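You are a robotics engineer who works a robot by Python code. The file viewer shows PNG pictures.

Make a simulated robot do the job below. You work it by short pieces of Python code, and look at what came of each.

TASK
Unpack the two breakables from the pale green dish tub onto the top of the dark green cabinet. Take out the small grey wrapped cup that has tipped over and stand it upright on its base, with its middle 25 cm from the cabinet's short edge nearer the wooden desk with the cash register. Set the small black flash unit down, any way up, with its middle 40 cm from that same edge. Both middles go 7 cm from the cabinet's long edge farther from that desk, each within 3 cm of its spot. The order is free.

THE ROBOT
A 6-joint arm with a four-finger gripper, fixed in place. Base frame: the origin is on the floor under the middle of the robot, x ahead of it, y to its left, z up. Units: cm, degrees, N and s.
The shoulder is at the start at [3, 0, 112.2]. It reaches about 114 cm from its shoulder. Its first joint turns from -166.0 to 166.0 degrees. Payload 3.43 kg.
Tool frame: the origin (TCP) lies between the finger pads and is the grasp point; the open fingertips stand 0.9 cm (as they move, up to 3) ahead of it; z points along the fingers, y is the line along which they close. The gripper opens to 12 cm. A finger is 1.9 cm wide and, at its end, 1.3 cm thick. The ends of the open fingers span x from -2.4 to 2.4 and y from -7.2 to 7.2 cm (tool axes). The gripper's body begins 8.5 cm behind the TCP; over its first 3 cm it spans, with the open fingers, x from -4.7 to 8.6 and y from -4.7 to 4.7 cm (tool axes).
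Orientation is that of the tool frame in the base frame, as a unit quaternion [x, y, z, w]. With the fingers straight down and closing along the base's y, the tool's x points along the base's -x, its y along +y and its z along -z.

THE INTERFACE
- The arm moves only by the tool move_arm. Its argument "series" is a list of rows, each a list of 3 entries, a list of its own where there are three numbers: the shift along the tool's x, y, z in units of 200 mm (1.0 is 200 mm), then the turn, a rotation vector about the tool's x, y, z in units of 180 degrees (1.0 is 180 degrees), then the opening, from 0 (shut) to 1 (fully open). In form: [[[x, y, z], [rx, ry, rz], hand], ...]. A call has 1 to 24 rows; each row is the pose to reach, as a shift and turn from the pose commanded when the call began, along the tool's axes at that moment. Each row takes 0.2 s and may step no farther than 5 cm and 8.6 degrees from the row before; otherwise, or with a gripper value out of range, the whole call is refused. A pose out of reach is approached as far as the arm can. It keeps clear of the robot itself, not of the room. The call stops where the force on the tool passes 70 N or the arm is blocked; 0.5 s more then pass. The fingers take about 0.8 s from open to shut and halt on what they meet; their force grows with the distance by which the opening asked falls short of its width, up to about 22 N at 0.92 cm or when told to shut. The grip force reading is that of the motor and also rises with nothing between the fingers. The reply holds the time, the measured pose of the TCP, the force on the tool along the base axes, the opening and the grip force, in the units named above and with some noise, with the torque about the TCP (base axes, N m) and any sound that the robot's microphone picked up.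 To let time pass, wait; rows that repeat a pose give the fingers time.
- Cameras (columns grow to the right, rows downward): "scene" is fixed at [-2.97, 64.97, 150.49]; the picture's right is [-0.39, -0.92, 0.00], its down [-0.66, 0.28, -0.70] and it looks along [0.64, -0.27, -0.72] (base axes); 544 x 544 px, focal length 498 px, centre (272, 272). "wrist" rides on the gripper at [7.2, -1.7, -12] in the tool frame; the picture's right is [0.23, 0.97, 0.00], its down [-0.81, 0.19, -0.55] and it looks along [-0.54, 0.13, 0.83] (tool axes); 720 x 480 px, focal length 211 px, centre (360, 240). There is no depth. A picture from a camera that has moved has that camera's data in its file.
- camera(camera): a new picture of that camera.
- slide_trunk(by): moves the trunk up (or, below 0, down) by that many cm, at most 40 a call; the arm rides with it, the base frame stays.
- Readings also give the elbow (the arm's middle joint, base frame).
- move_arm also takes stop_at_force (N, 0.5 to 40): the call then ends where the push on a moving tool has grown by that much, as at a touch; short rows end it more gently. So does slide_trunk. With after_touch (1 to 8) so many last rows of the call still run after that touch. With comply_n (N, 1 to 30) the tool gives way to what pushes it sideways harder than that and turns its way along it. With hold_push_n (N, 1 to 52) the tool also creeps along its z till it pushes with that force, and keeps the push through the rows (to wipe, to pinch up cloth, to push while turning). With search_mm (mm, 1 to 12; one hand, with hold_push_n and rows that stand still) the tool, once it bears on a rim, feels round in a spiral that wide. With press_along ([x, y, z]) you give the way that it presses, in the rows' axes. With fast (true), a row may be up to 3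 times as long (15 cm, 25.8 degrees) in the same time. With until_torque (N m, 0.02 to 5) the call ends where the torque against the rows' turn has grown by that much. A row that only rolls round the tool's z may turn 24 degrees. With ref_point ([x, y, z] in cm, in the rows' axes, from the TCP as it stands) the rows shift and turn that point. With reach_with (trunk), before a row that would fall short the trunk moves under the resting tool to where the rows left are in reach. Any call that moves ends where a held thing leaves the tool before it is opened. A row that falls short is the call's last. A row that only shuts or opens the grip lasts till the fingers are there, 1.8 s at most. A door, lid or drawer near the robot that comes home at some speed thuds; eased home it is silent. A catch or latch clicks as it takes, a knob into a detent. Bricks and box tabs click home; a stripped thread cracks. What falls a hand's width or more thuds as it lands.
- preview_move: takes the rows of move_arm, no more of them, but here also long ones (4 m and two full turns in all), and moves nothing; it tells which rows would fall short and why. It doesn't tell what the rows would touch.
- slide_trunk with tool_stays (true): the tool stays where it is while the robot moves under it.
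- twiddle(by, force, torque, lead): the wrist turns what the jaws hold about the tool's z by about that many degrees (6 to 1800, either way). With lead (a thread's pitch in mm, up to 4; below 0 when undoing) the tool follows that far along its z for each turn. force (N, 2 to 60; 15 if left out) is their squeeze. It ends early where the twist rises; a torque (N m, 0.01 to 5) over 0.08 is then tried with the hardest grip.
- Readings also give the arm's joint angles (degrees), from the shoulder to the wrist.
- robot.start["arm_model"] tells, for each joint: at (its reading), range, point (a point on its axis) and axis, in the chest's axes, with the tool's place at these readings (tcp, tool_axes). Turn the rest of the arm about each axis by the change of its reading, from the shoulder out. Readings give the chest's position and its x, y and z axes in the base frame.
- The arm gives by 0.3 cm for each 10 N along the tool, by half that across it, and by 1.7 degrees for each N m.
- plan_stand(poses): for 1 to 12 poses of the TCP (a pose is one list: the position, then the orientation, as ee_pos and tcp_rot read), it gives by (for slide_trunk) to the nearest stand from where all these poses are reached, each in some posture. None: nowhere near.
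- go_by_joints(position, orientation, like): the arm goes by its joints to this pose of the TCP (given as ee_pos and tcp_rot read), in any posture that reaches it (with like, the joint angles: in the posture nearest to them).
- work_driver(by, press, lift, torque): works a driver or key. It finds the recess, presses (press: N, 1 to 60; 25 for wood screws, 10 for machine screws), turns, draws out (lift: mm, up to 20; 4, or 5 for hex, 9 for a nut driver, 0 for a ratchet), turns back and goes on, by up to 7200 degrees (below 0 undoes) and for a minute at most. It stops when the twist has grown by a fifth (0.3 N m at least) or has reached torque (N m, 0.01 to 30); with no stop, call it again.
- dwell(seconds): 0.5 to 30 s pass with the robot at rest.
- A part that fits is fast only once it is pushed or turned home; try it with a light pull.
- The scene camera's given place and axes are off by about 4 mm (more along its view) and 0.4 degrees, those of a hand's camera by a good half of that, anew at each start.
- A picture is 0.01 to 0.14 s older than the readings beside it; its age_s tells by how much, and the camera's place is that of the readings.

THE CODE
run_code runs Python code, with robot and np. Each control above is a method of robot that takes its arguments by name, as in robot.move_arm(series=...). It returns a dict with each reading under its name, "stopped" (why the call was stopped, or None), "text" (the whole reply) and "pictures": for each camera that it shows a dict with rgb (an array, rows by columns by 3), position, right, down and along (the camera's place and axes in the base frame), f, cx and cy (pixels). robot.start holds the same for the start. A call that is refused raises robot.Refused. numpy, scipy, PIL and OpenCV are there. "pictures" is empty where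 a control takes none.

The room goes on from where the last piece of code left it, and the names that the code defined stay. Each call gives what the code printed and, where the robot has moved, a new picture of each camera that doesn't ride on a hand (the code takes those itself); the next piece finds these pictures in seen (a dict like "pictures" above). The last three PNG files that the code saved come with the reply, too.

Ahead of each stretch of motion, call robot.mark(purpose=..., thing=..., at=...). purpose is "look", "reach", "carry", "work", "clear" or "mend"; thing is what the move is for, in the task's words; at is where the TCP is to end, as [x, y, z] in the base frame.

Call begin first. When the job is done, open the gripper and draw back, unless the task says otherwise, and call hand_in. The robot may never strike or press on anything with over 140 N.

Request:
begin()

```text
The code runs in /workdir/runs/start0.
t: 0.0
ee_pos: [53.58, 11.89, 103.45]
tcp_rot: [0.0, 1.0, -0.001, 0.0]
ft_force: [-0.3, 0.1, -0.1]
ft_torque: [0.04, 0.0, 0.0]
opening: 11.95
grip_force: 0.1
joint angles: [-13.2, 16.4, 0.0, 129.0, 0.0, 89.9, 13.2]
elbow: [14.2, 2.76, 152.18]
trunk travel left (down, up): [-10.9, 43.1]
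chest position: [0.26, 0.14, 112.08]
chest axes: [[1.0, -0.0002, -0.0025], [0.0002, 1.0, -0.0011], [0.0025, 0.0011, 1.0]]
at 0 s; pictures: scene
```

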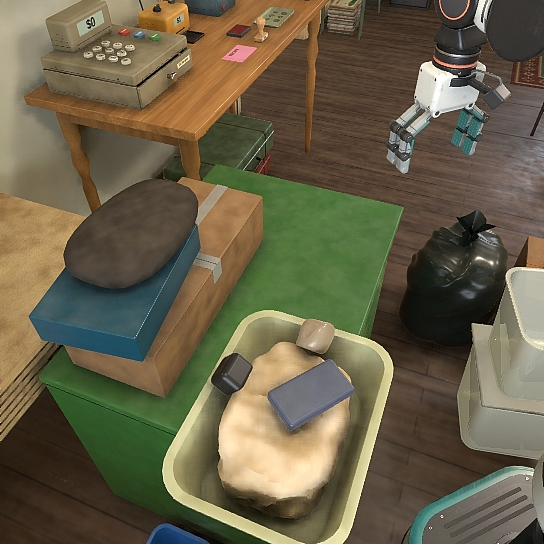

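```python
from PIL import Image
import json
print({k:(v if k not in('pictures',) else list(v)) for k,v in robot.start.items()})
s=robot.camera(camera='scene'); w=robot.camera(camera='wrist')
S0=s['pictures']['scene']; W0=w['pictures']['wrist']
print({k:v for k,v in S0.items() if k!='rgb'});print({k:v for k,v in W0.items() if k!='rgb'})
Image.fromarray(S0['rgb']).resize((1088,1088),Image.LANCZOS).save('s0.png')
Image.fromarray(W0['rgb']).resize((1440,960),Image.LANCZOS).save('w0.png')
Image.fromarray(S0['rgb']).crop((150,290,410,544)).resize((1300,1270),Image.LANCZOS).save('s0c.png')
```

```text
{'stopped': None, 'text': 't: 0.0\nee_pos: [53.58, 11.89, 103.45]\ntcp_rot: [0.0, 1.0, -0.001, 0.0]\nft_force: [-0.3, 0.1, -0.1]\nft_torque: [0.04, 0.0, 0.0]\nopening: 11.95\ngrip_force: 0.1\njoint angles: [-13.2, 16.4, 0.0, 129.0, 0.0, 89.9, 13.2]\nelbow: [14.2, 2.76, 152.18]\ntrunk travel left (down, up): [-10.9, 43.1]\nchest position: [0.26, 0.14, 112.08]\nchest axes: [[1.0, -0.0002, -0.0025], [0.0002, 1.0, -0.0011], [0.0025, 0.0011, 1.0]]', 't': 0.0, 'ee_pos': [53.58, 11.89, 103.45], 'tcp_rot': [0.0, 1.0, -0.001, 0.0], 'ft_force': [-0.3, 0.1, -0.1], 'ft_torque': [0.04, 0.0, 0.0], 'opening': 11.95, 'grip_force': 0.1, 'joint angles': [-13.2, 16.4, 0.0, 129.0, 0.0, 89.9, 13.2], 'elbow': [14.2, 2.76, 152.18], 'trunk travel left (down, up)': [-10.9, 43.1], 'chest position': [0.26, 0.14, 112.08], 'chest axes': [[1.0, -0.0002, -0.0025], [0.0002, 1.0, -0.0011], [0.0025, 0.0011, 1.0]], 'pictures': ['scene', 'wrist'], 'arm_model': {'at': [-13.2, 16.43, 0.0, 129.02, -0.02, 89.91, 13.21], 'range': [[-164.0, 164.0], [-52.0, 84.0], [0.0, 0.0], [28.0, 167.0], [-164.0, 164.0], [-115.0, 115.0], [-172.0, 172.0]], 'point': [[2.76, -0.11, -17.42], [2.72, -0.13, 0.08], [6.13, 0.67, 12.06], [14.08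, 2.52, 40.01], [43.18, 9.36, 15.92], [52.92, 11.64, 15.95], [52.95, 11.65, 9.45]], 'axis': [[0.0025, 0.0011, -1.0], [0.0, 0.0, 0.0], [0.0, 0.0, 0.0], [0.0, 0.0, 0.0], [0.9736, 0.2283, 0.0027], [-0.2283, 0.9736, 0.0002], [0.0041, 0.0012, -1.0]], 'slides': [False, False, False, False, False, False, False], 'tcp': [53.02, 11.67, -8.35], 'tool_axes': [[-1.0, 0.0002, -0.0041], [0.0002, 1.0, 0.0012], [0.0041, 0.0012, -1.0]]}}
{'position': array([ -2.97,  64.97, 150.49]), 'right': array([-0.3901, -0.9208,  0.    ]), 'down': array([-0.6587,  0.2791, -0.6987]), 'along': array([ 0.6434, -0.2726, -0.7154]), 'f': 497.8, 'cx': 272.0, 'cy': 272.0, 'age_s': 0.028}
{'position': array([ 46.35,  10.27, 115.34]), 'right': array([-0.2308,  0.973 , -0.0014]), 'down': array([0.8116, 0.1934, 0.5513]), 'along': array([ 0.5366,  0.1262, -0.8343]), 'f': 210.9, 'cx': 360.0, 'cy': 240.0, 'age_s': 0.043}
at 0 s; pictures: s0.png, w0.png, s0c.png
```

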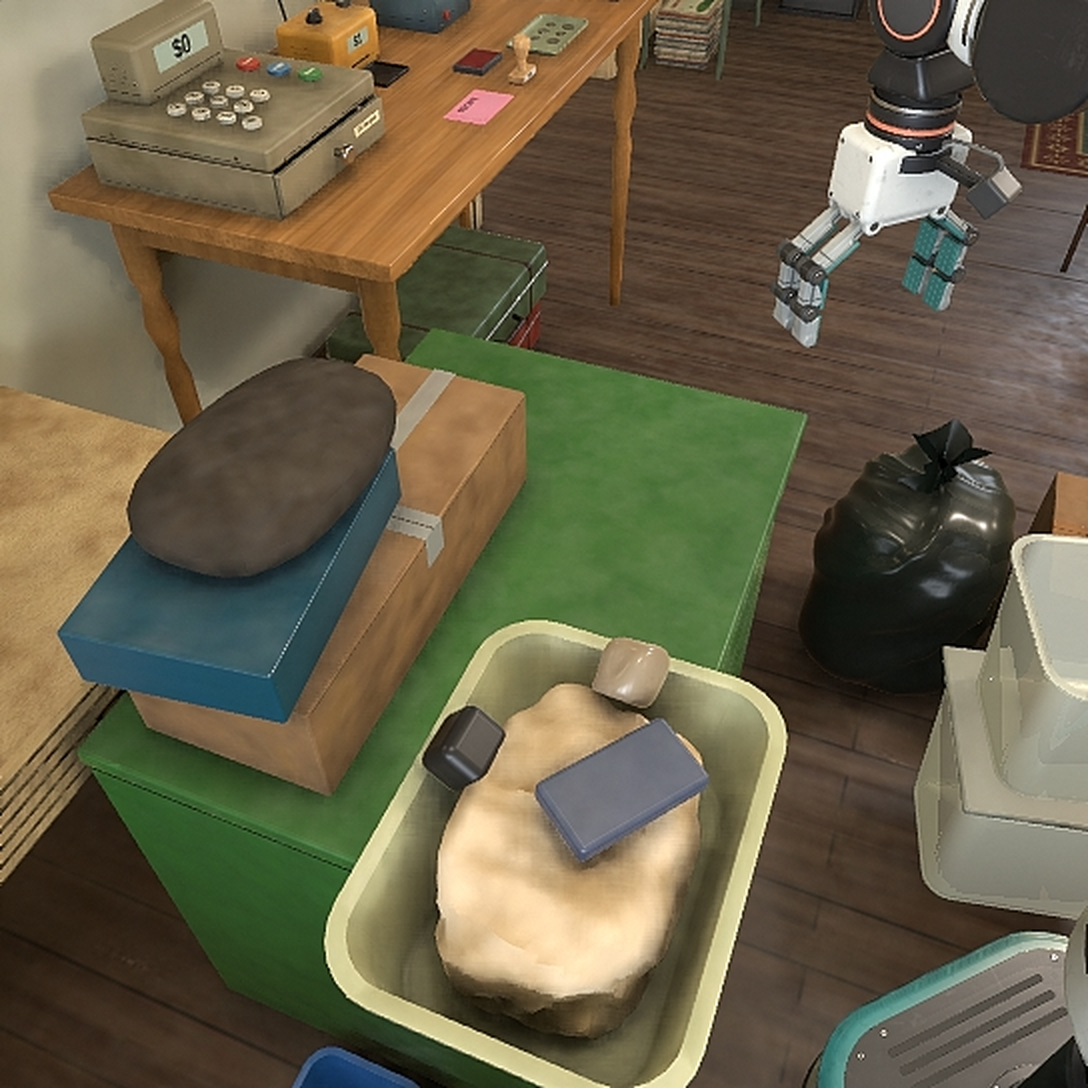

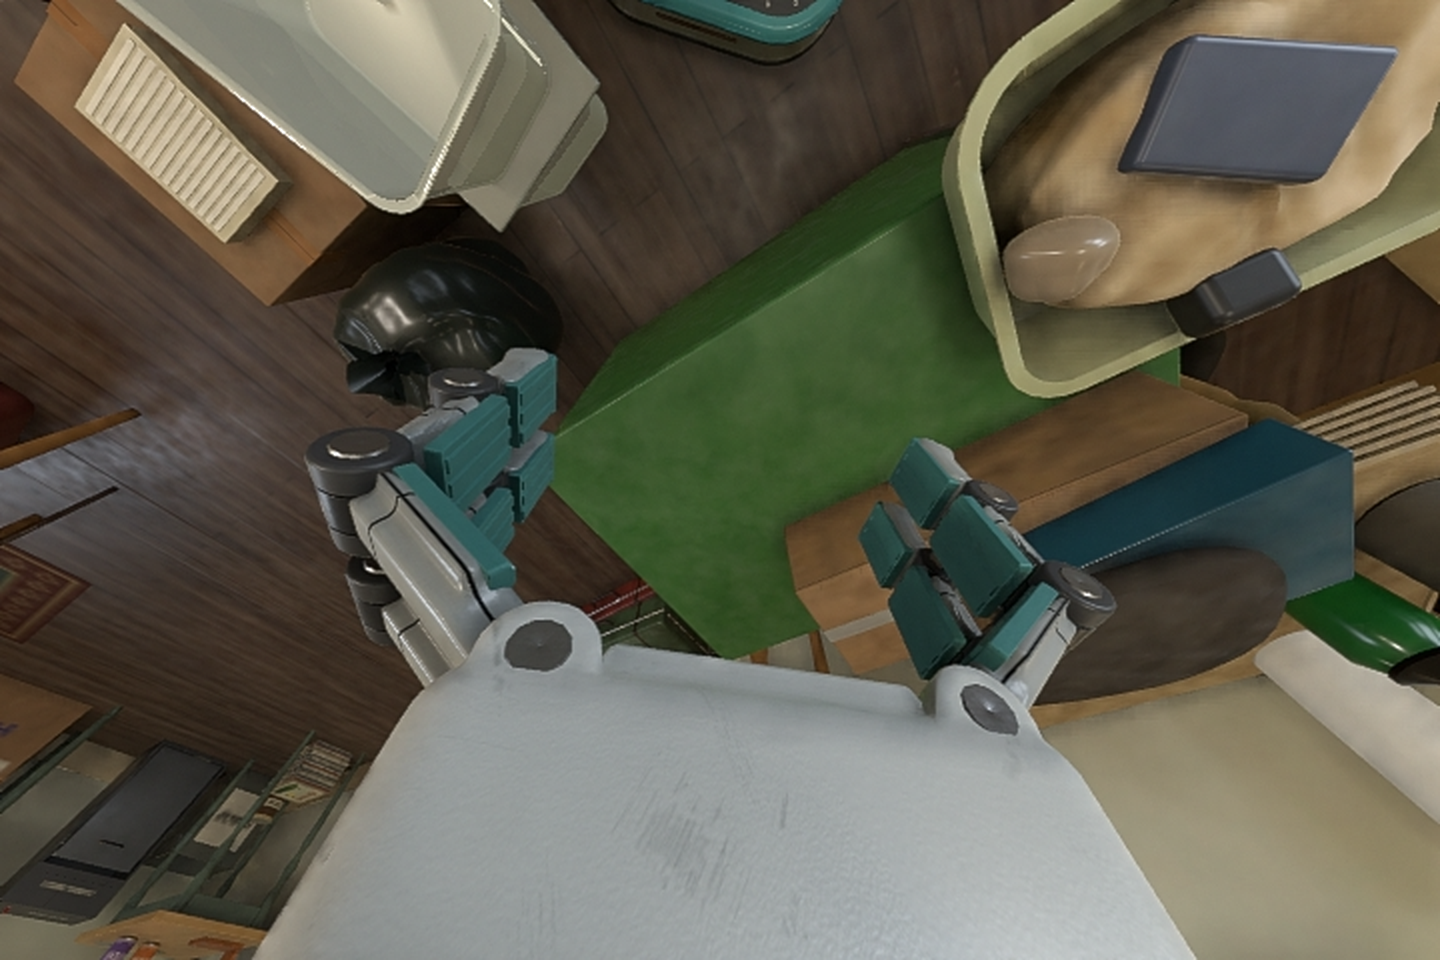

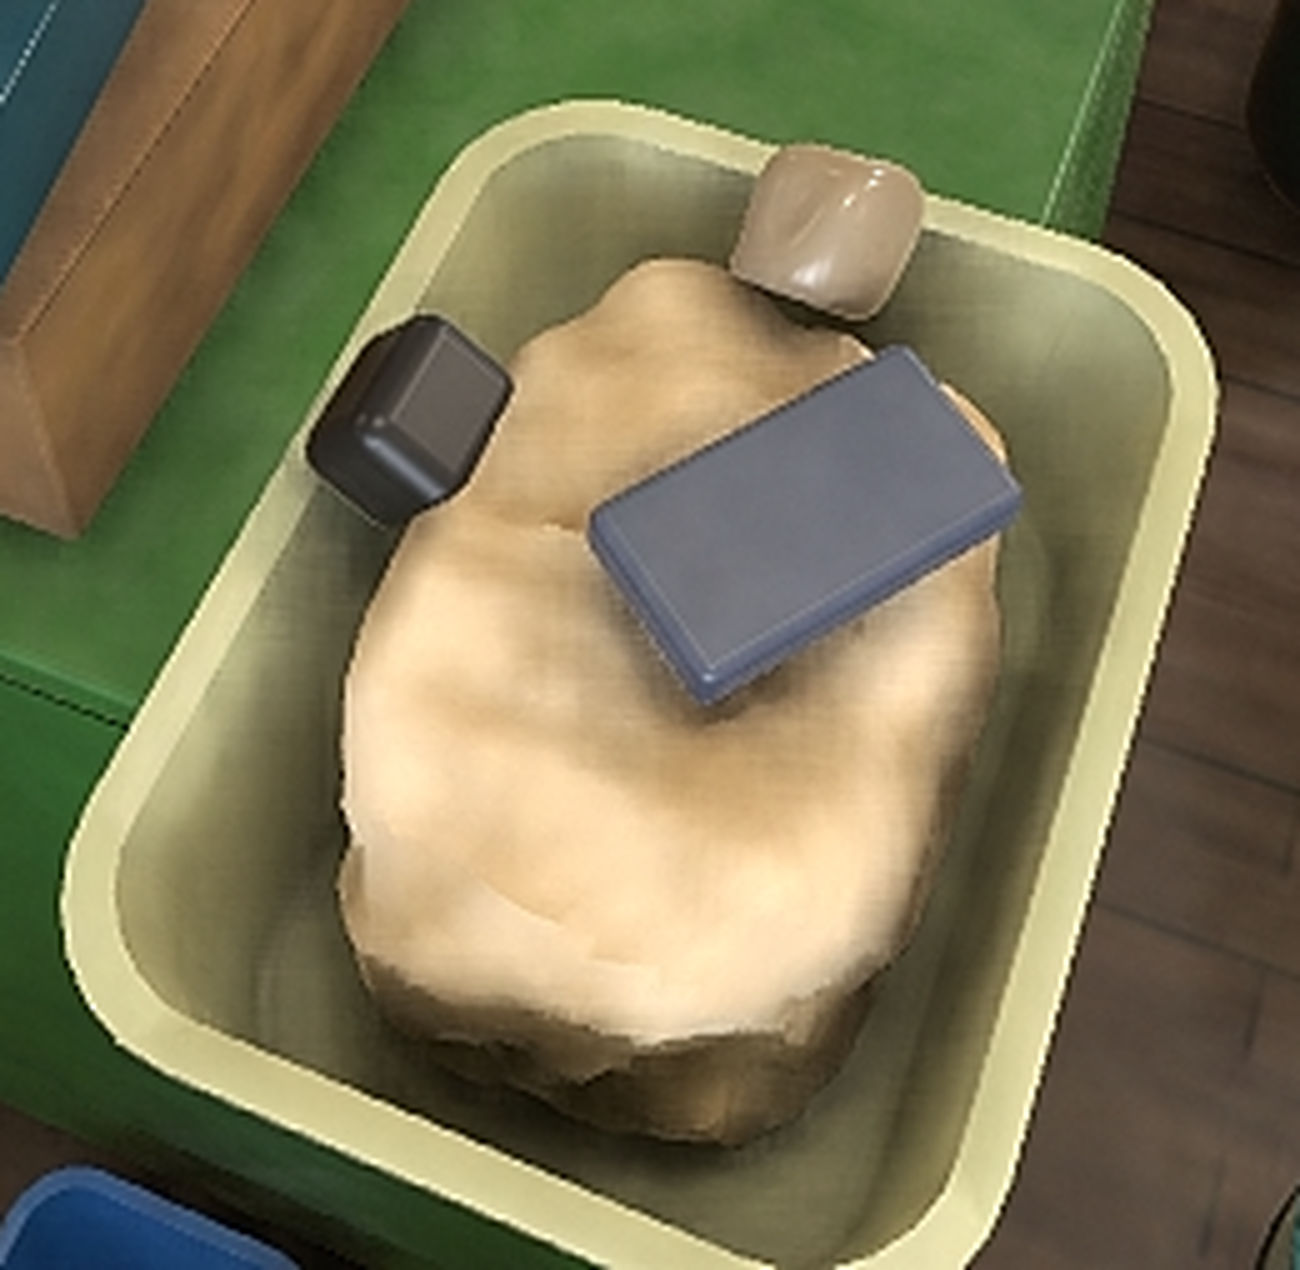

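```python
from scipy.spatial.transform import Rotation as R
from PIL import ImageDraw
def ray(C,u,v):
    d=np.array(C['along'])+np.array(C['right'])*(u-C['cx'])/C['f']+np.array(C['down'])*(v-C['cy'])/C['f']
    return np.array(C['position'],float),d/np.linalg.norm(d)
def proj(C,p):
    d=np.array(p,float)-np.array(C['position'])
    z=d@np.array(C['along'])
    return np.stack([C['cx']+C['f']*(d@np.array(C['right']))/z,C['cy']+C['f']*(d@np.array(C['down']))/z],-1)
def tri(*obs):
    A=np.zeros((3,3));b=np.zeros(3)
    for C,u,v in obs:
        o,d=ray(C,u,v);M=np.eye(3)-np.outer(d,d);A+=M;b+=M@o
    p=np.linalg.solve(A,b)
    return p,[np.round(proj(C,p)-[u,v],1).tolist() for C,u,v in obs]
def onz(C,u,v,z):
    o,d=ray(C,u,v);return o+d*(z-o[2])/d[2]
def crop(C,box,k,name,step=10,pts=None,gain=1.0):
    a=C['rgb']
    if gain!=1: a=(255*(a/255.)**(1/gain)).astype(np.uint8)
    im=Image.fromarray(a).crop(box).resize(((box[2]-box[0])*k,(box[3]-box[1])*k),Image.BICUBIC)
    d=ImageDraw.Draw(im)
    for x in range(-(-box[0]//step)*step,box[2],step):
        d.line([((x-box[0])*k,0),((x-box[0])*k,8)],fill='yellow');d.text(((x-box[0])*k+2,8),str(x),fill='yellow')
        for y in range(-(-box[1]//step)*step,box[3],step):
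            X,Y=(x-box[0])*k,(y-box[1])*k;d.ellipse([X-1,Y-1,X+1,Y+1],fill='cyan')
    for y in range(-(-box[1]//step)*step,box[3],step):
        d.line([(0,(y-box[1])*k),(8,(y-box[1])*k)],fill='yellow');d.text((10,(y-box[1])*k),str(y),fill='yellow')
    if pts is not None:
        for p in pts:
            u,v=proj(C,p);X,Y=(u-box[0])*k,(v-box[1])*k;d.ellipse([X-2,Y-2,X+2,Y+2],fill='red')
    im.save(name);return im
def avgpic(cam,n=6):
    ps=[robot.camera(camera=cam)['pictures'][cam] for i in range(n)]
    C=dict(ps[0]);C['rgb']=np.mean([p['rgb'] for p in ps],0).round().astype(np.uint8)
    for k in('position','right','down','along'):C[k]=np.mean([p[k] for p in ps],0)
    return C
S0=avgpic('scene');W0=avgpic('wrist')
crop(S0,(280,300,360,380),14,'a.png')
crop(W0,(470,80,670,210),7,'b.png')
crop(S0,(195,335,275,415),14,'c.png',gain=1.4)
```

```text
at 0 s; pictures: a.png, b.png, c.png
```

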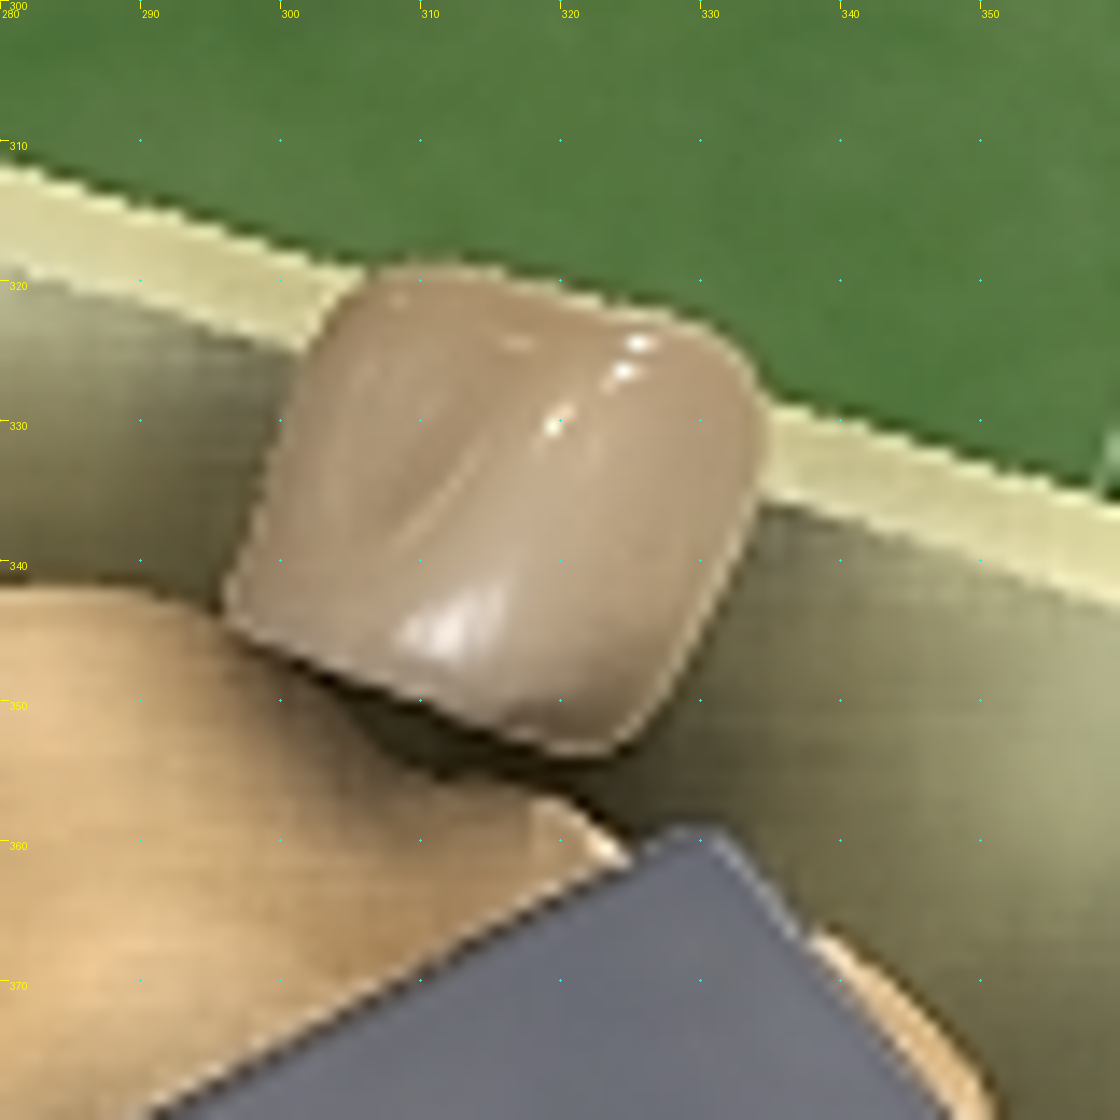

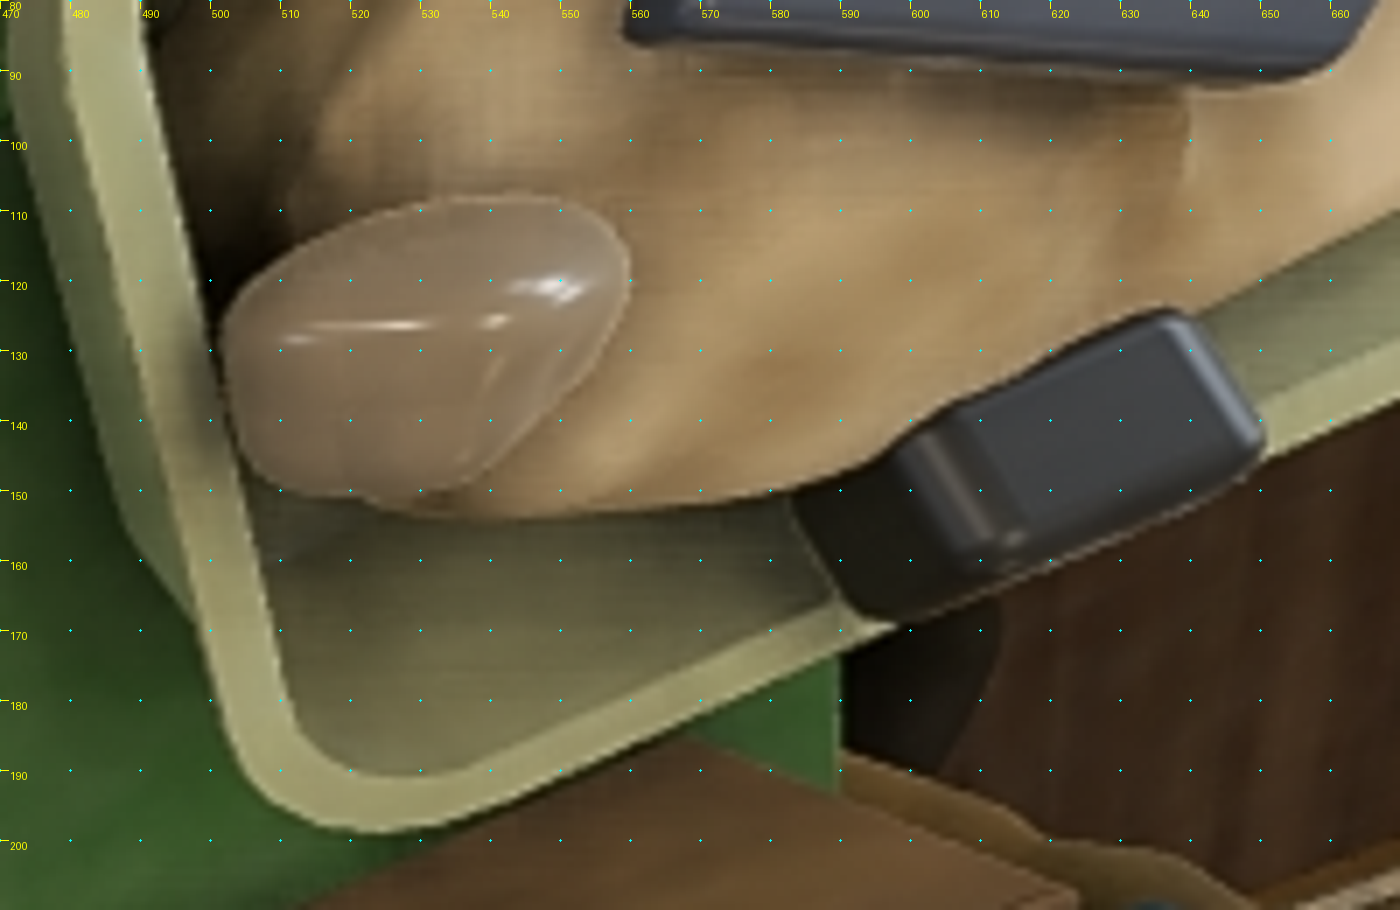

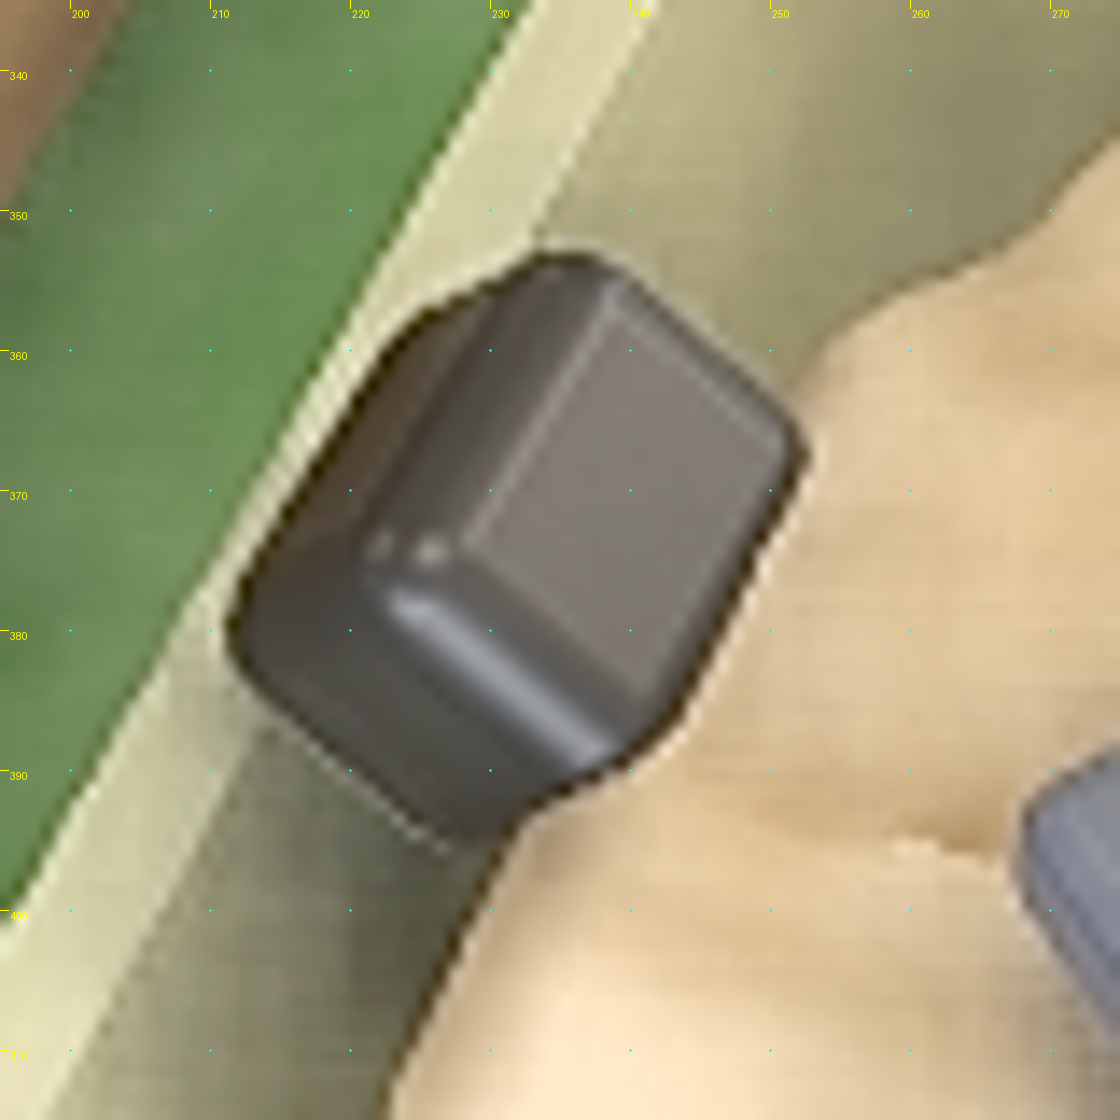

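```python
crop(S0,(190,140,420,360),6,'a.png')
crop(W0,(260,60,500,340),5,'b.png',gain=1.4)
crop(W0,(460,0,720,220),5,'c.png',gain=1.2)
```

```text
at 0 s; pictures: a.png, b.png, c.png
```

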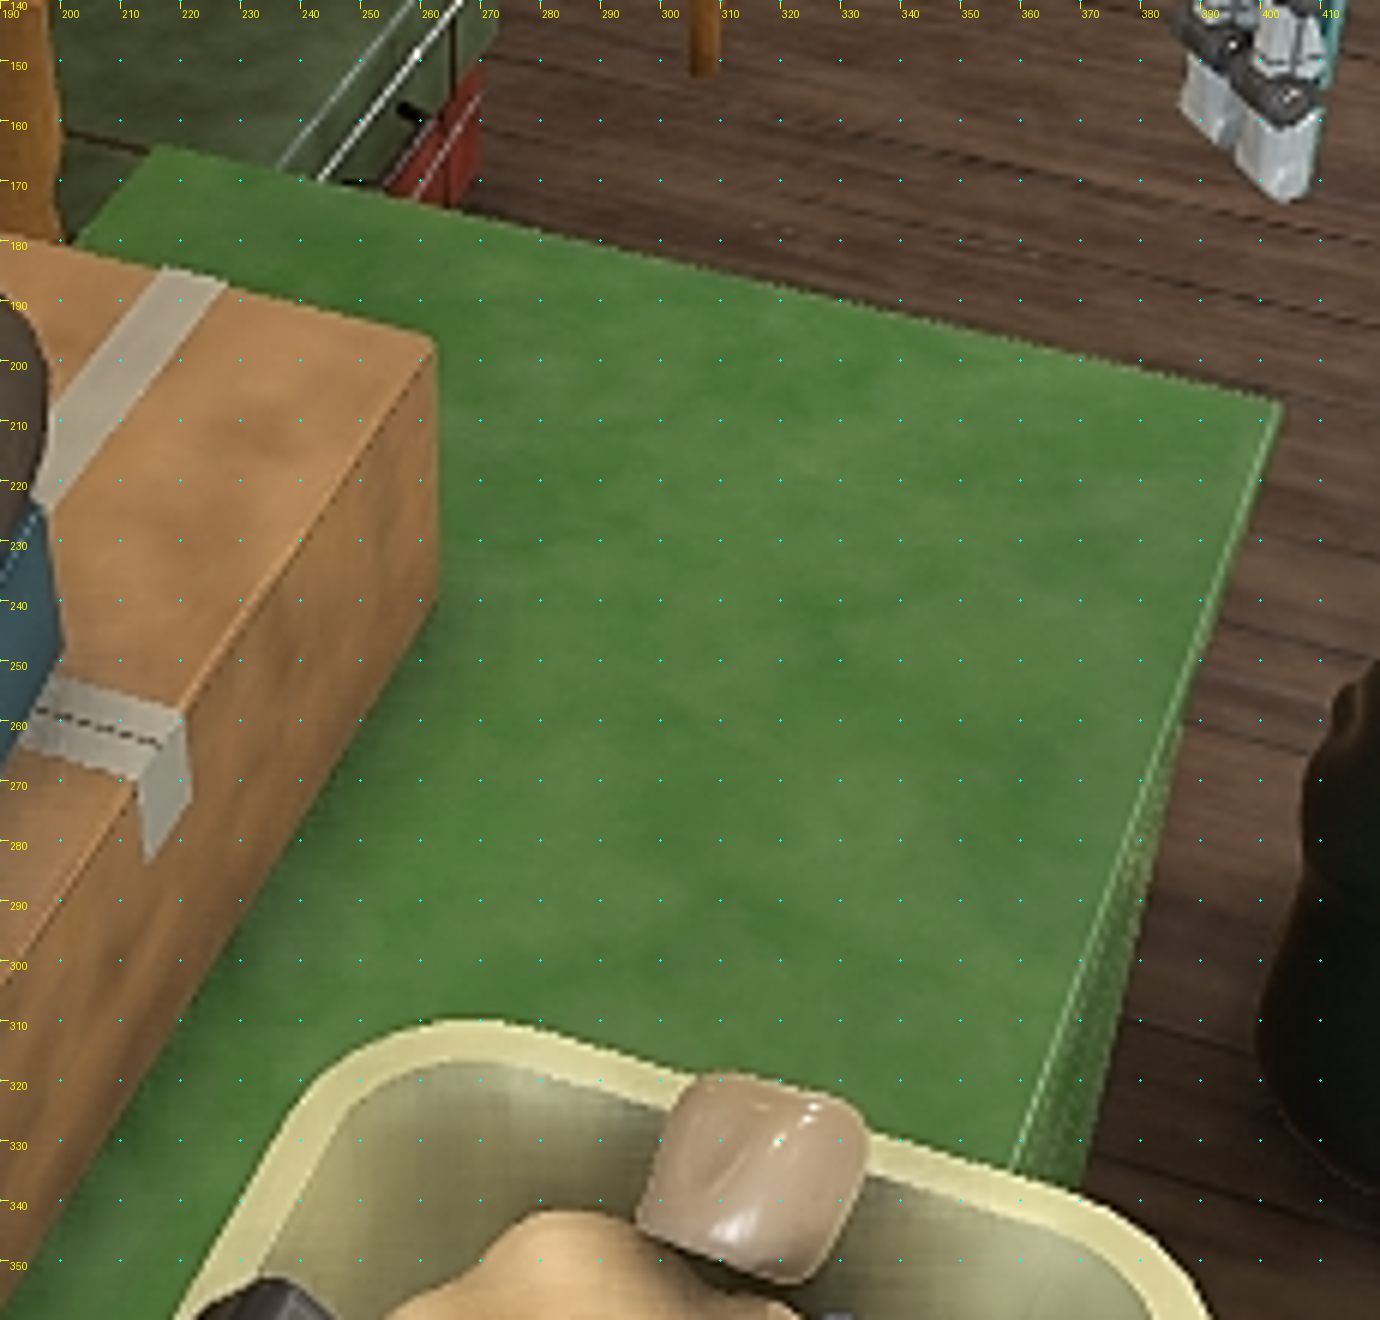

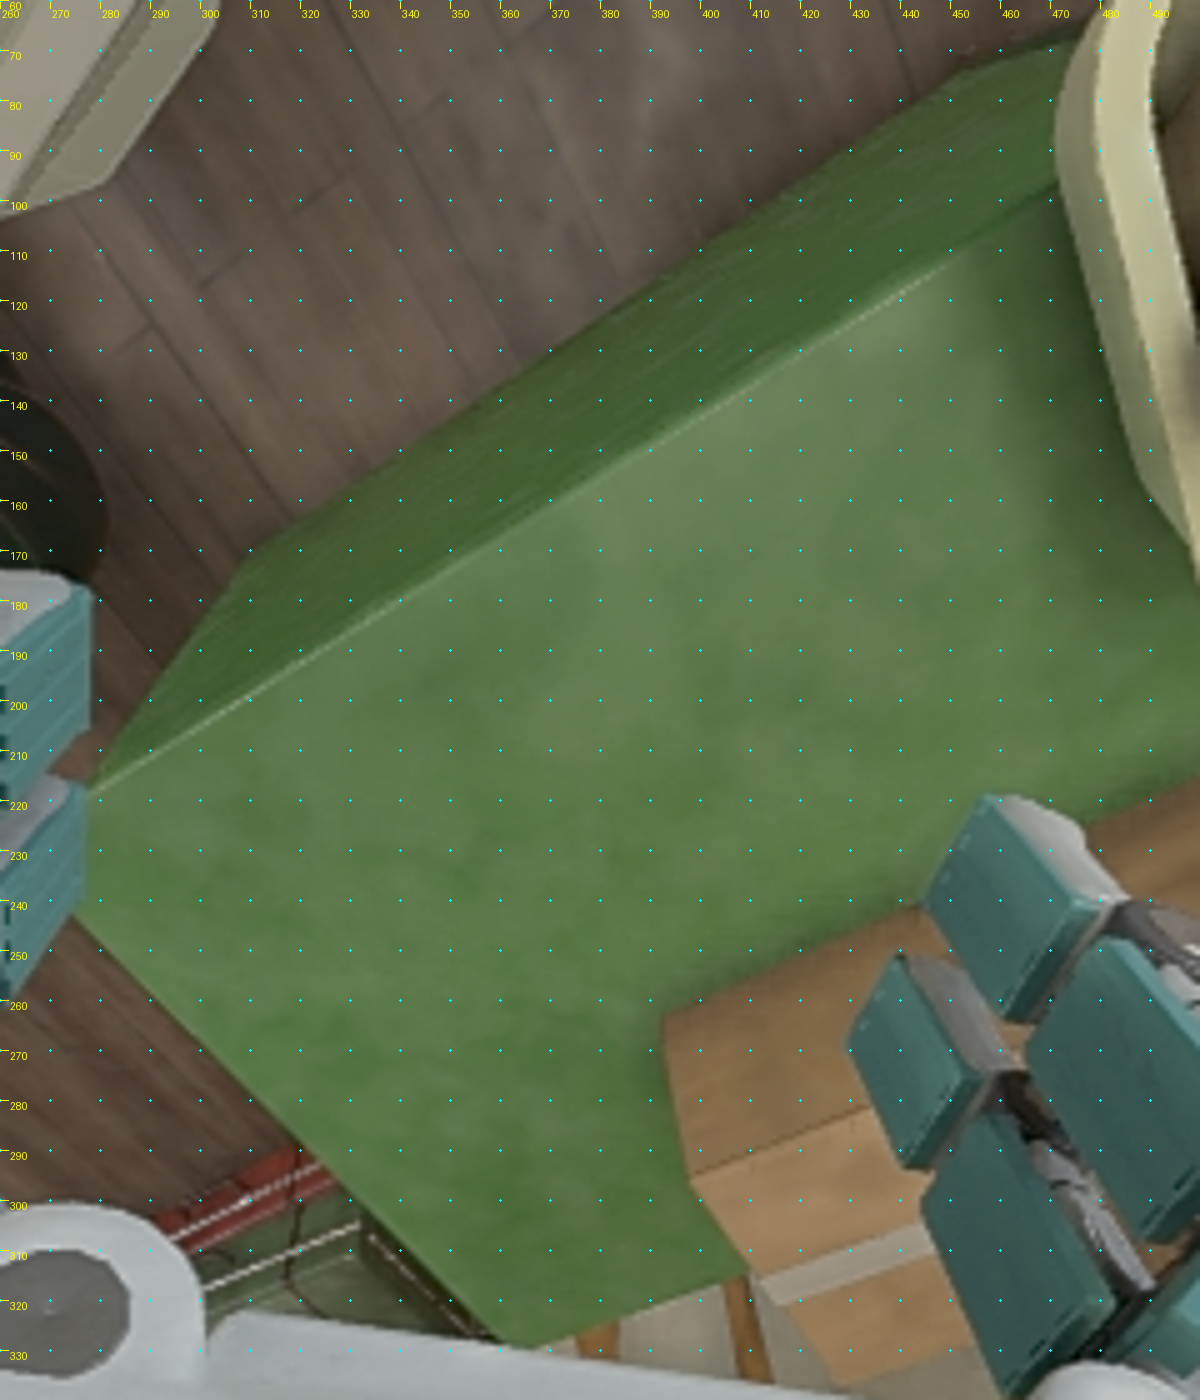

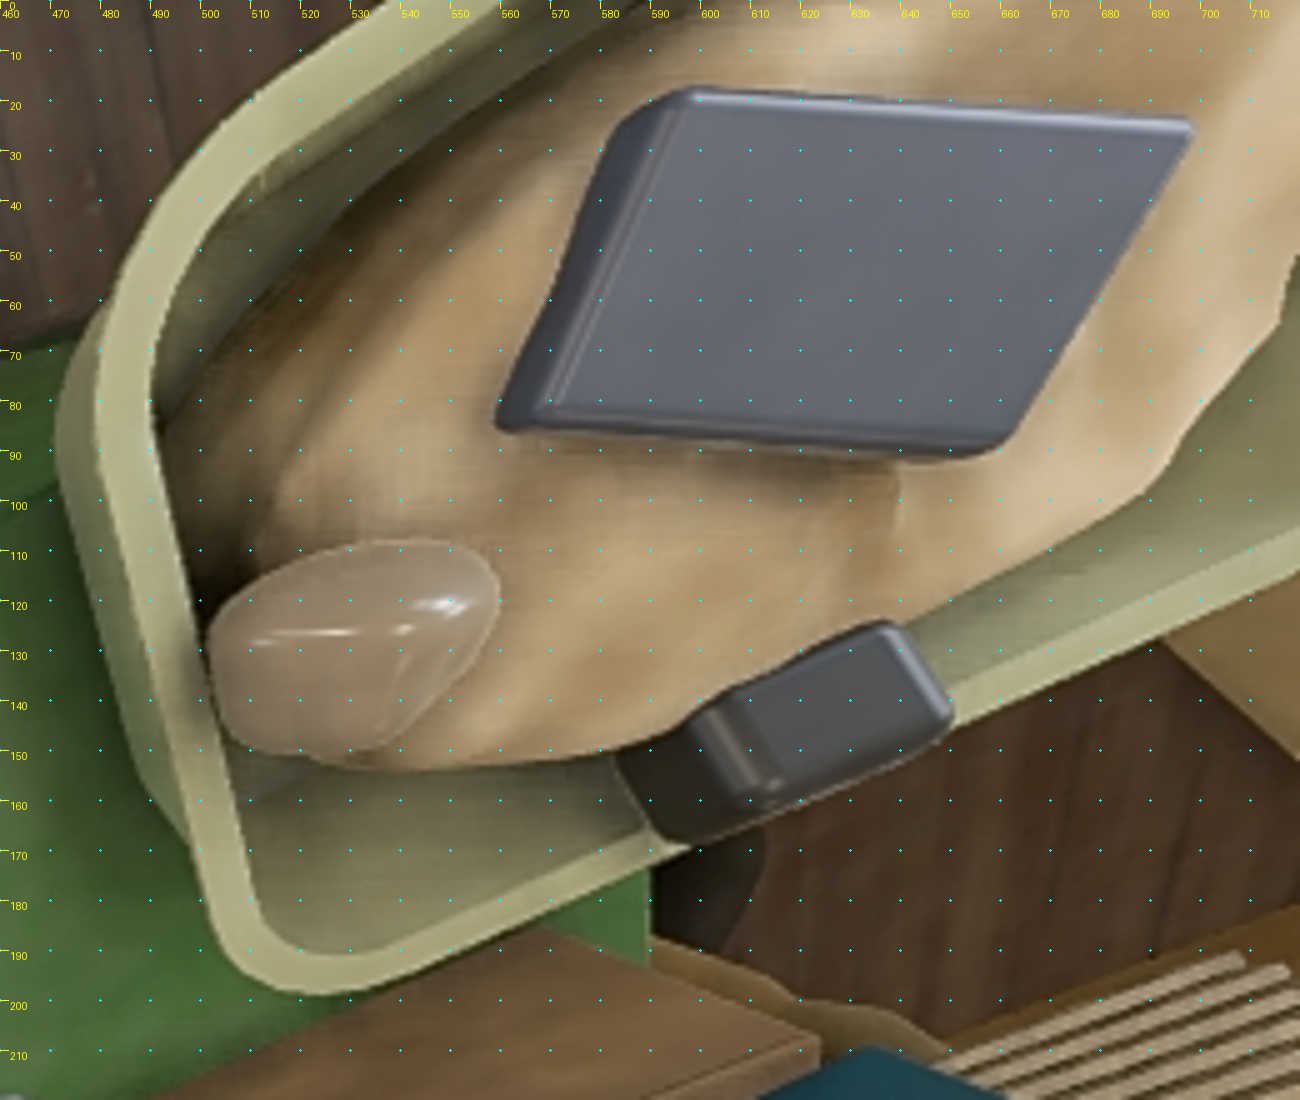

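```python
np.set_printoptions(precision=2,suppress=True)
for n,a,b in [('farleft',(215.5,164),(362.5,331)),('farright',(403.5,206.7),(261.2,229)),('boxbot',(263,240),(392.5,263)),('boxtop',(262,197),(398,295.5)),
 ('cup',(315.5,336),(529,129.5)),('flash',(231.5,374),(617,147)),('case1',(330,360),(569,82)),('case2',(353,388),(598,19)),('case3',(291.5,425),(697,25)),('case4',(269.5,393),(661,86)),
 ('fl1',(239,356),(616,156)),('fl2',(228,374),(648,142)),('fl3',(250,366),(606,140)),('fl4',(240.5,384),(636,126))]:
    print(n,*tri((S0,*a),(W0,*b)))
```

```text
farleft [124.61  29.77  63.21] [[0.4, 1.8], [-0.1, 1.4]]
farright [79.9  -8.4  67.71] [[0.8, 0.6], [0.4, 1.0]]
boxbot [85.34 29.89 64.61] [[0.6, 1.0], [0.1, 1.0]]
boxtop [85.74 29.76 77.72] [[0.8, 2.0], [0.1, 2.0]]
cup [43.93 36.62 78.51] [[-0.0, -0.1], [0.0, -0.0]]
flash [42.79 53.05 77.72] [[0.1, 0.1], [0.0, 0.2]]
case1 [37.72 37.14 79.75] [[-0.5, -0.4], [-0.1, -0.8]]
case2 [31.66 36.13 79.42] [[-0.8, -0.5], [0.0, -1.4]]
case3 [29.49 48.04 79.69] [[-0.4, -0.3], [0.0, -0.6]]
case4 [35.47 49.1  80.33] [[0.1, 0.0], [-0.0, 0.2]]
fl1 [44.1  51.12 80.26] [[-0.1, -0.2], [-0.0, -0.2]]
fl2 [41.37 54.01 80.34] [[0.1, 0.0], [-0.0, 0.1]]
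fl3 [42.49 49.69 78.45] [[0.5, 0.5], [0.1, 0.8]]
fl4 [39.8  52.43 78.51] [[0.5, 0.4], [0.0, 0.8]]
at 0 s; pictures: none, as the robot has not moved
```

```python
print(onz(W0,310,171,0),onz(W0,452,74.3,0))
for z in (63,64,65,66,67):
    print(z,'S',onz(S0,403.5,206.7,z),onz(S0,215.5,164,z),onz(S0,359,334,z),onz(S0,39,378,z))
    print(z,'W',onz(W0,261.2,229,z),onz(W0,362.5,331,z),onz(W0,450,112,z),onz(W0,590,180,z))
crop(S0,(150,295,410,544),5,'a.png')
crop(S0,(20,330,200,520),6,'b.png')
```

```text
[83.4  -8.81  0.  ] [28.   46.53  0.  ]
63 S [ 84.94 -12.52  63.  ] [125.92  29.49  63.  ] [50.8  21.49 63.  ] [66.45 87.02 63.  ]
63 W [ 82.91 -10.35  63.  ] [123.93  29.68  63.  ] [43.91 29.25 63.  ] [49.2  69.97 63.  ]
64 S [ 83.94 -11.63  64.  ] [124.44  29.9   64.  ] [50.19 21.99 64.  ] [65.66 86.77 64.  ]
64 W [82.21 -9.95 64.  ] [122.45  29.31  64.  ] [43.96 28.89 64.  ] [49.14 68.83 64.  ]
65 S [ 82.93 -10.75  65.  ] [122.97  30.3   65.  ] [49.57 22.49 65.  ] [64.87 86.52 65.  ]
65 W [81.51 -9.56 65.  ] [120.97  28.94  65.  ] [44.01 28.52 65.  ] [49.09 67.69 65.  ]
66 S [81.93 -9.86 66.  ] [121.5   30.71  66.  ] [48.96 22.98 66.  ] [64.07 86.27 66.  ]
66 W [80.81 -9.17 66.  ] [119.48  28.57  66.  ] [44.05 28.16 66.  ] [49.03 66.55 66.  ]
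67 S [80.92 -8.98 67.  ] [120.02  31.11  67.  ] [48.34 23.48 67.  ] [63.28 86.01 67.  ]
67 W [80.12 -8.77 67.  ] [118.   28.2  67. ] [44.1 27.8 67. ] [48.98 65.41 67.  ]
at 0 s; pictures: a.png, b.png
```

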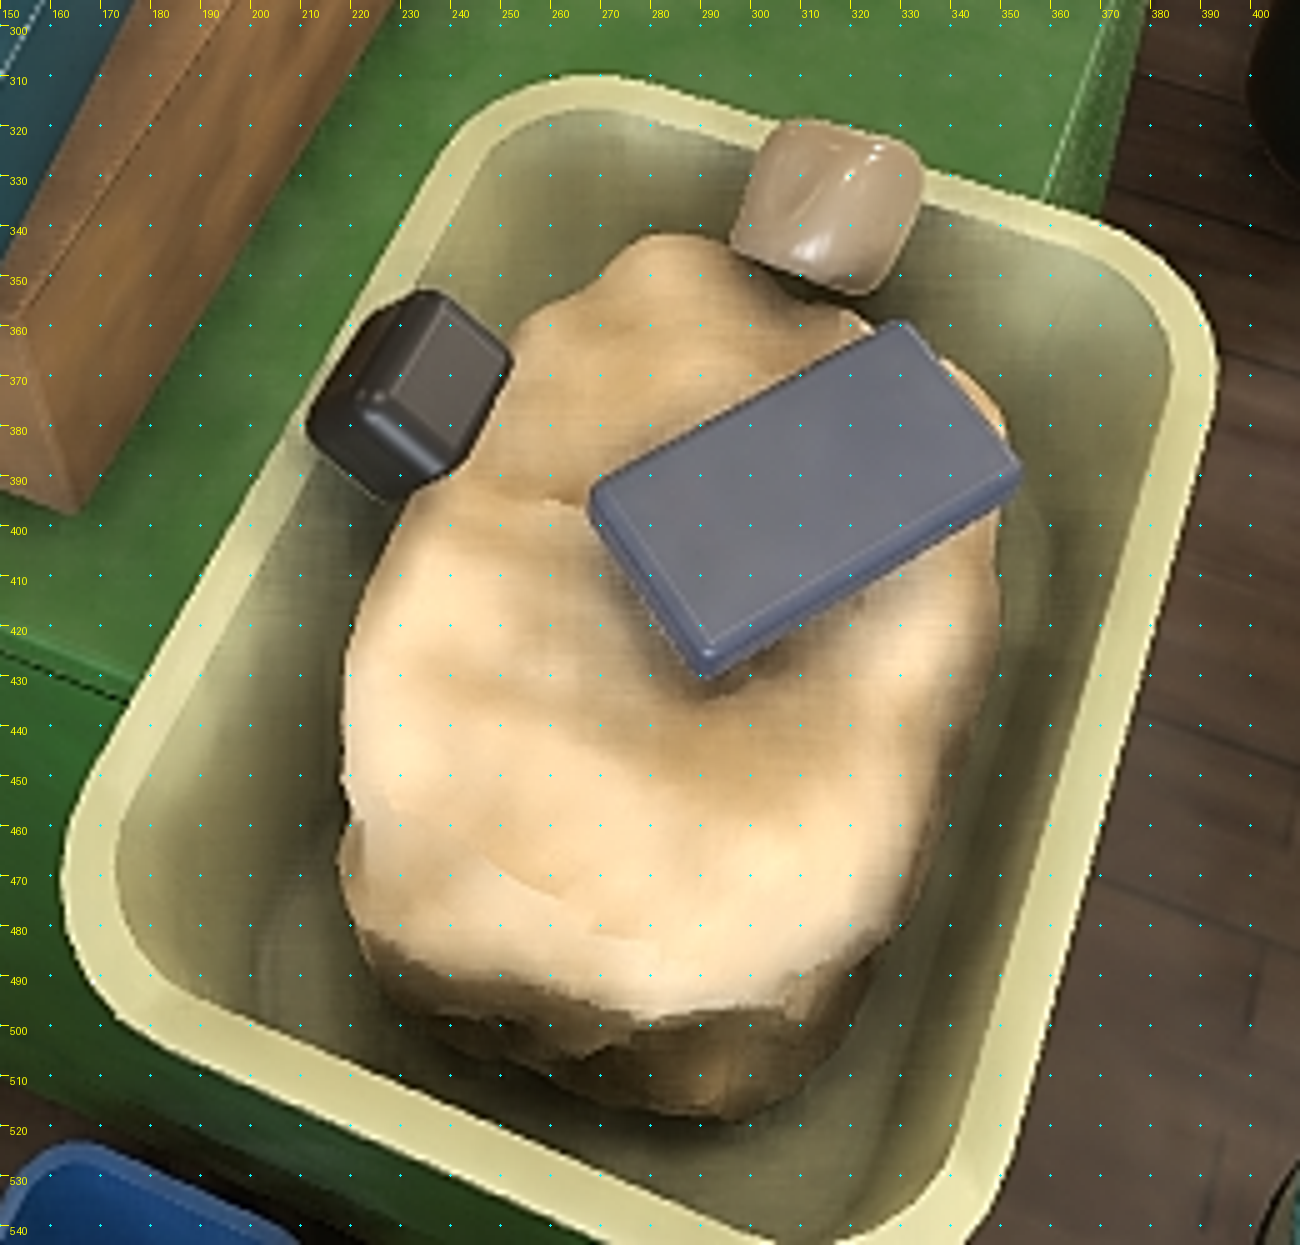

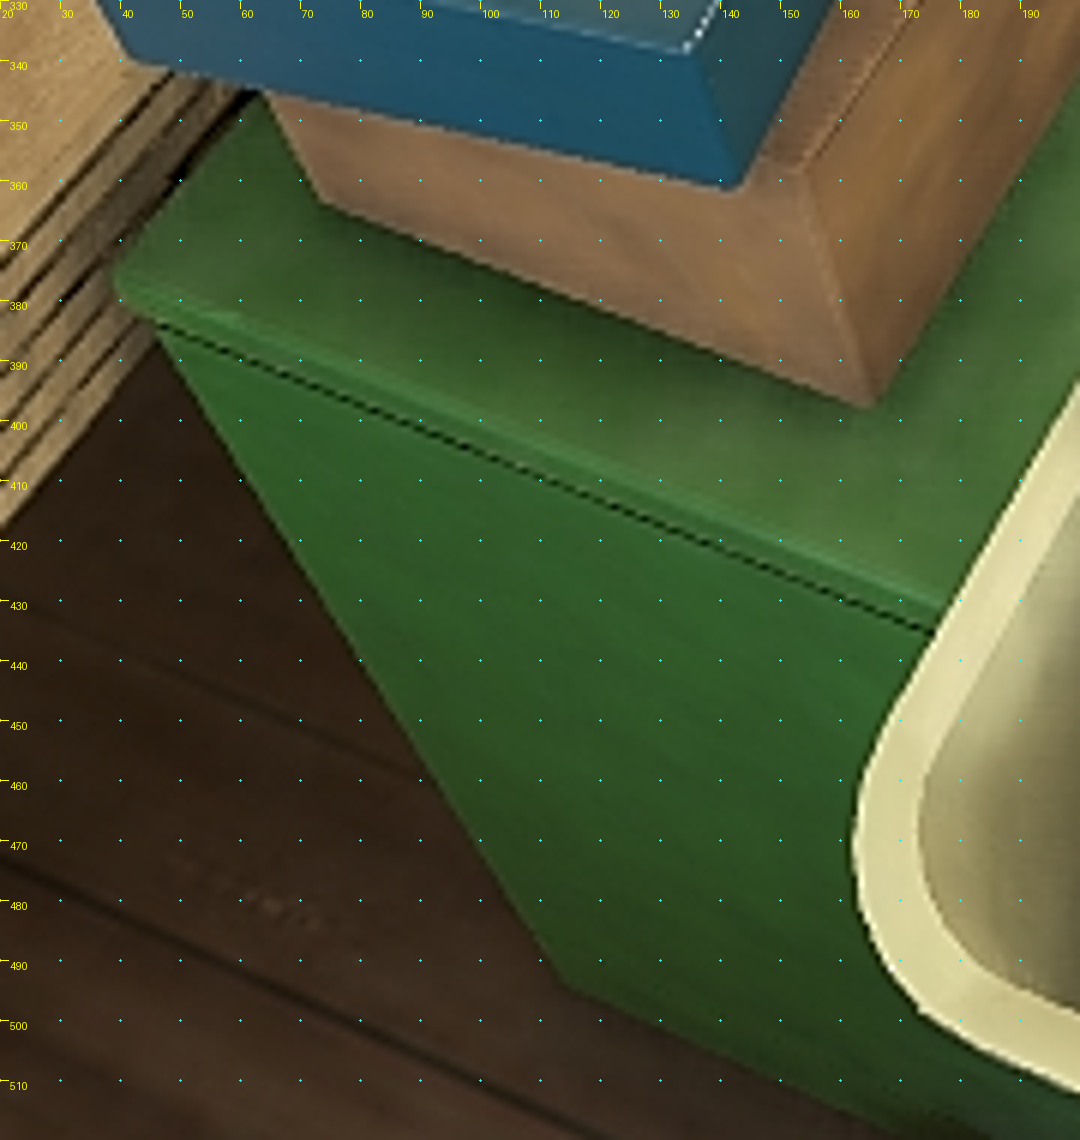

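```python
import cv2
def virt(C,p,half=6,n=700,up=(0,0,1),gain=1.0):
    o=np.array(C['position'],float);a=np.array(p,float)-o;D=np.linalg.norm(a);a/=D
    r=np.cross(a,up);r/=np.linalg.norm(r);d=np.cross(a,r)
    f=n/2/(half/D)
    uu,vv=np.meshgrid(np.arange(n)+.5,np.arange(n)+.5)
    P=o+a+((uu-n/2)/f)[...,None]*r+((vv-n/2)/f)[...,None]*d
    q=proj(C,P).astype(np.float32)-.5
    im=cv2.remap(C['rgb'],q[...,0],q[...,1],cv2.INTER_CUBIC)
    if gain!=1: im=(255*(im/255.)**(1/gain)).astype(np.uint8)
    return dict(rgb=im,position=o,right=r,down=d,along=a,f=f,cx=n/2,cy=n/2)
cup0=np.array([43.93,36.62,78.51]);fl0=np.array([42.79,53.05,77.72])
eL=np.array([-.70,.714,0]);eS=np.array([.714,.70,0]);eZ=np.array([0,0,1.])
def axes(V,p,L=3):
    im=V['rgb'].copy()
    for e,c in((eL,(255,0,0)),(eS,(0,255,0)),(eZ,(0,0,255))):
        a=proj(V,p);b=proj(V,p+L*e);o=np.array([80,80]);cv2.line(im,tuple(o),tuple((o+(b-a)*.4).astype(int)),c,2)
    return im
Image.fromarray(np.vstack([np.hstack([axes(virt(C,p),p) for C in(S0,W0)]) for p in (cup0,fl0)])).save('a.png')
c0=np.array([82,-10,64.5])
for n,p in [('desk',onz(S0,197,135,75)),('desk2',onz(S0,25,98,75)),('cup',cup0),('fl',fl0)]: print(n,p,(p-c0)@eL,(p-c0)@eS)
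```

```text
desk [124.52  34.57  75.  ] 2.0556291299918326 61.55689900910053
desk2 [168.01  78.87  75.  ] 3.2413023003856645 123.61855072809173
cup [43.93 36.62 78.51] 59.93567999999999 5.4520199999999965
fl [42.79 53.05 77.72] 72.4647 16.139059999999994
at 0 s; pictures: a.png
```

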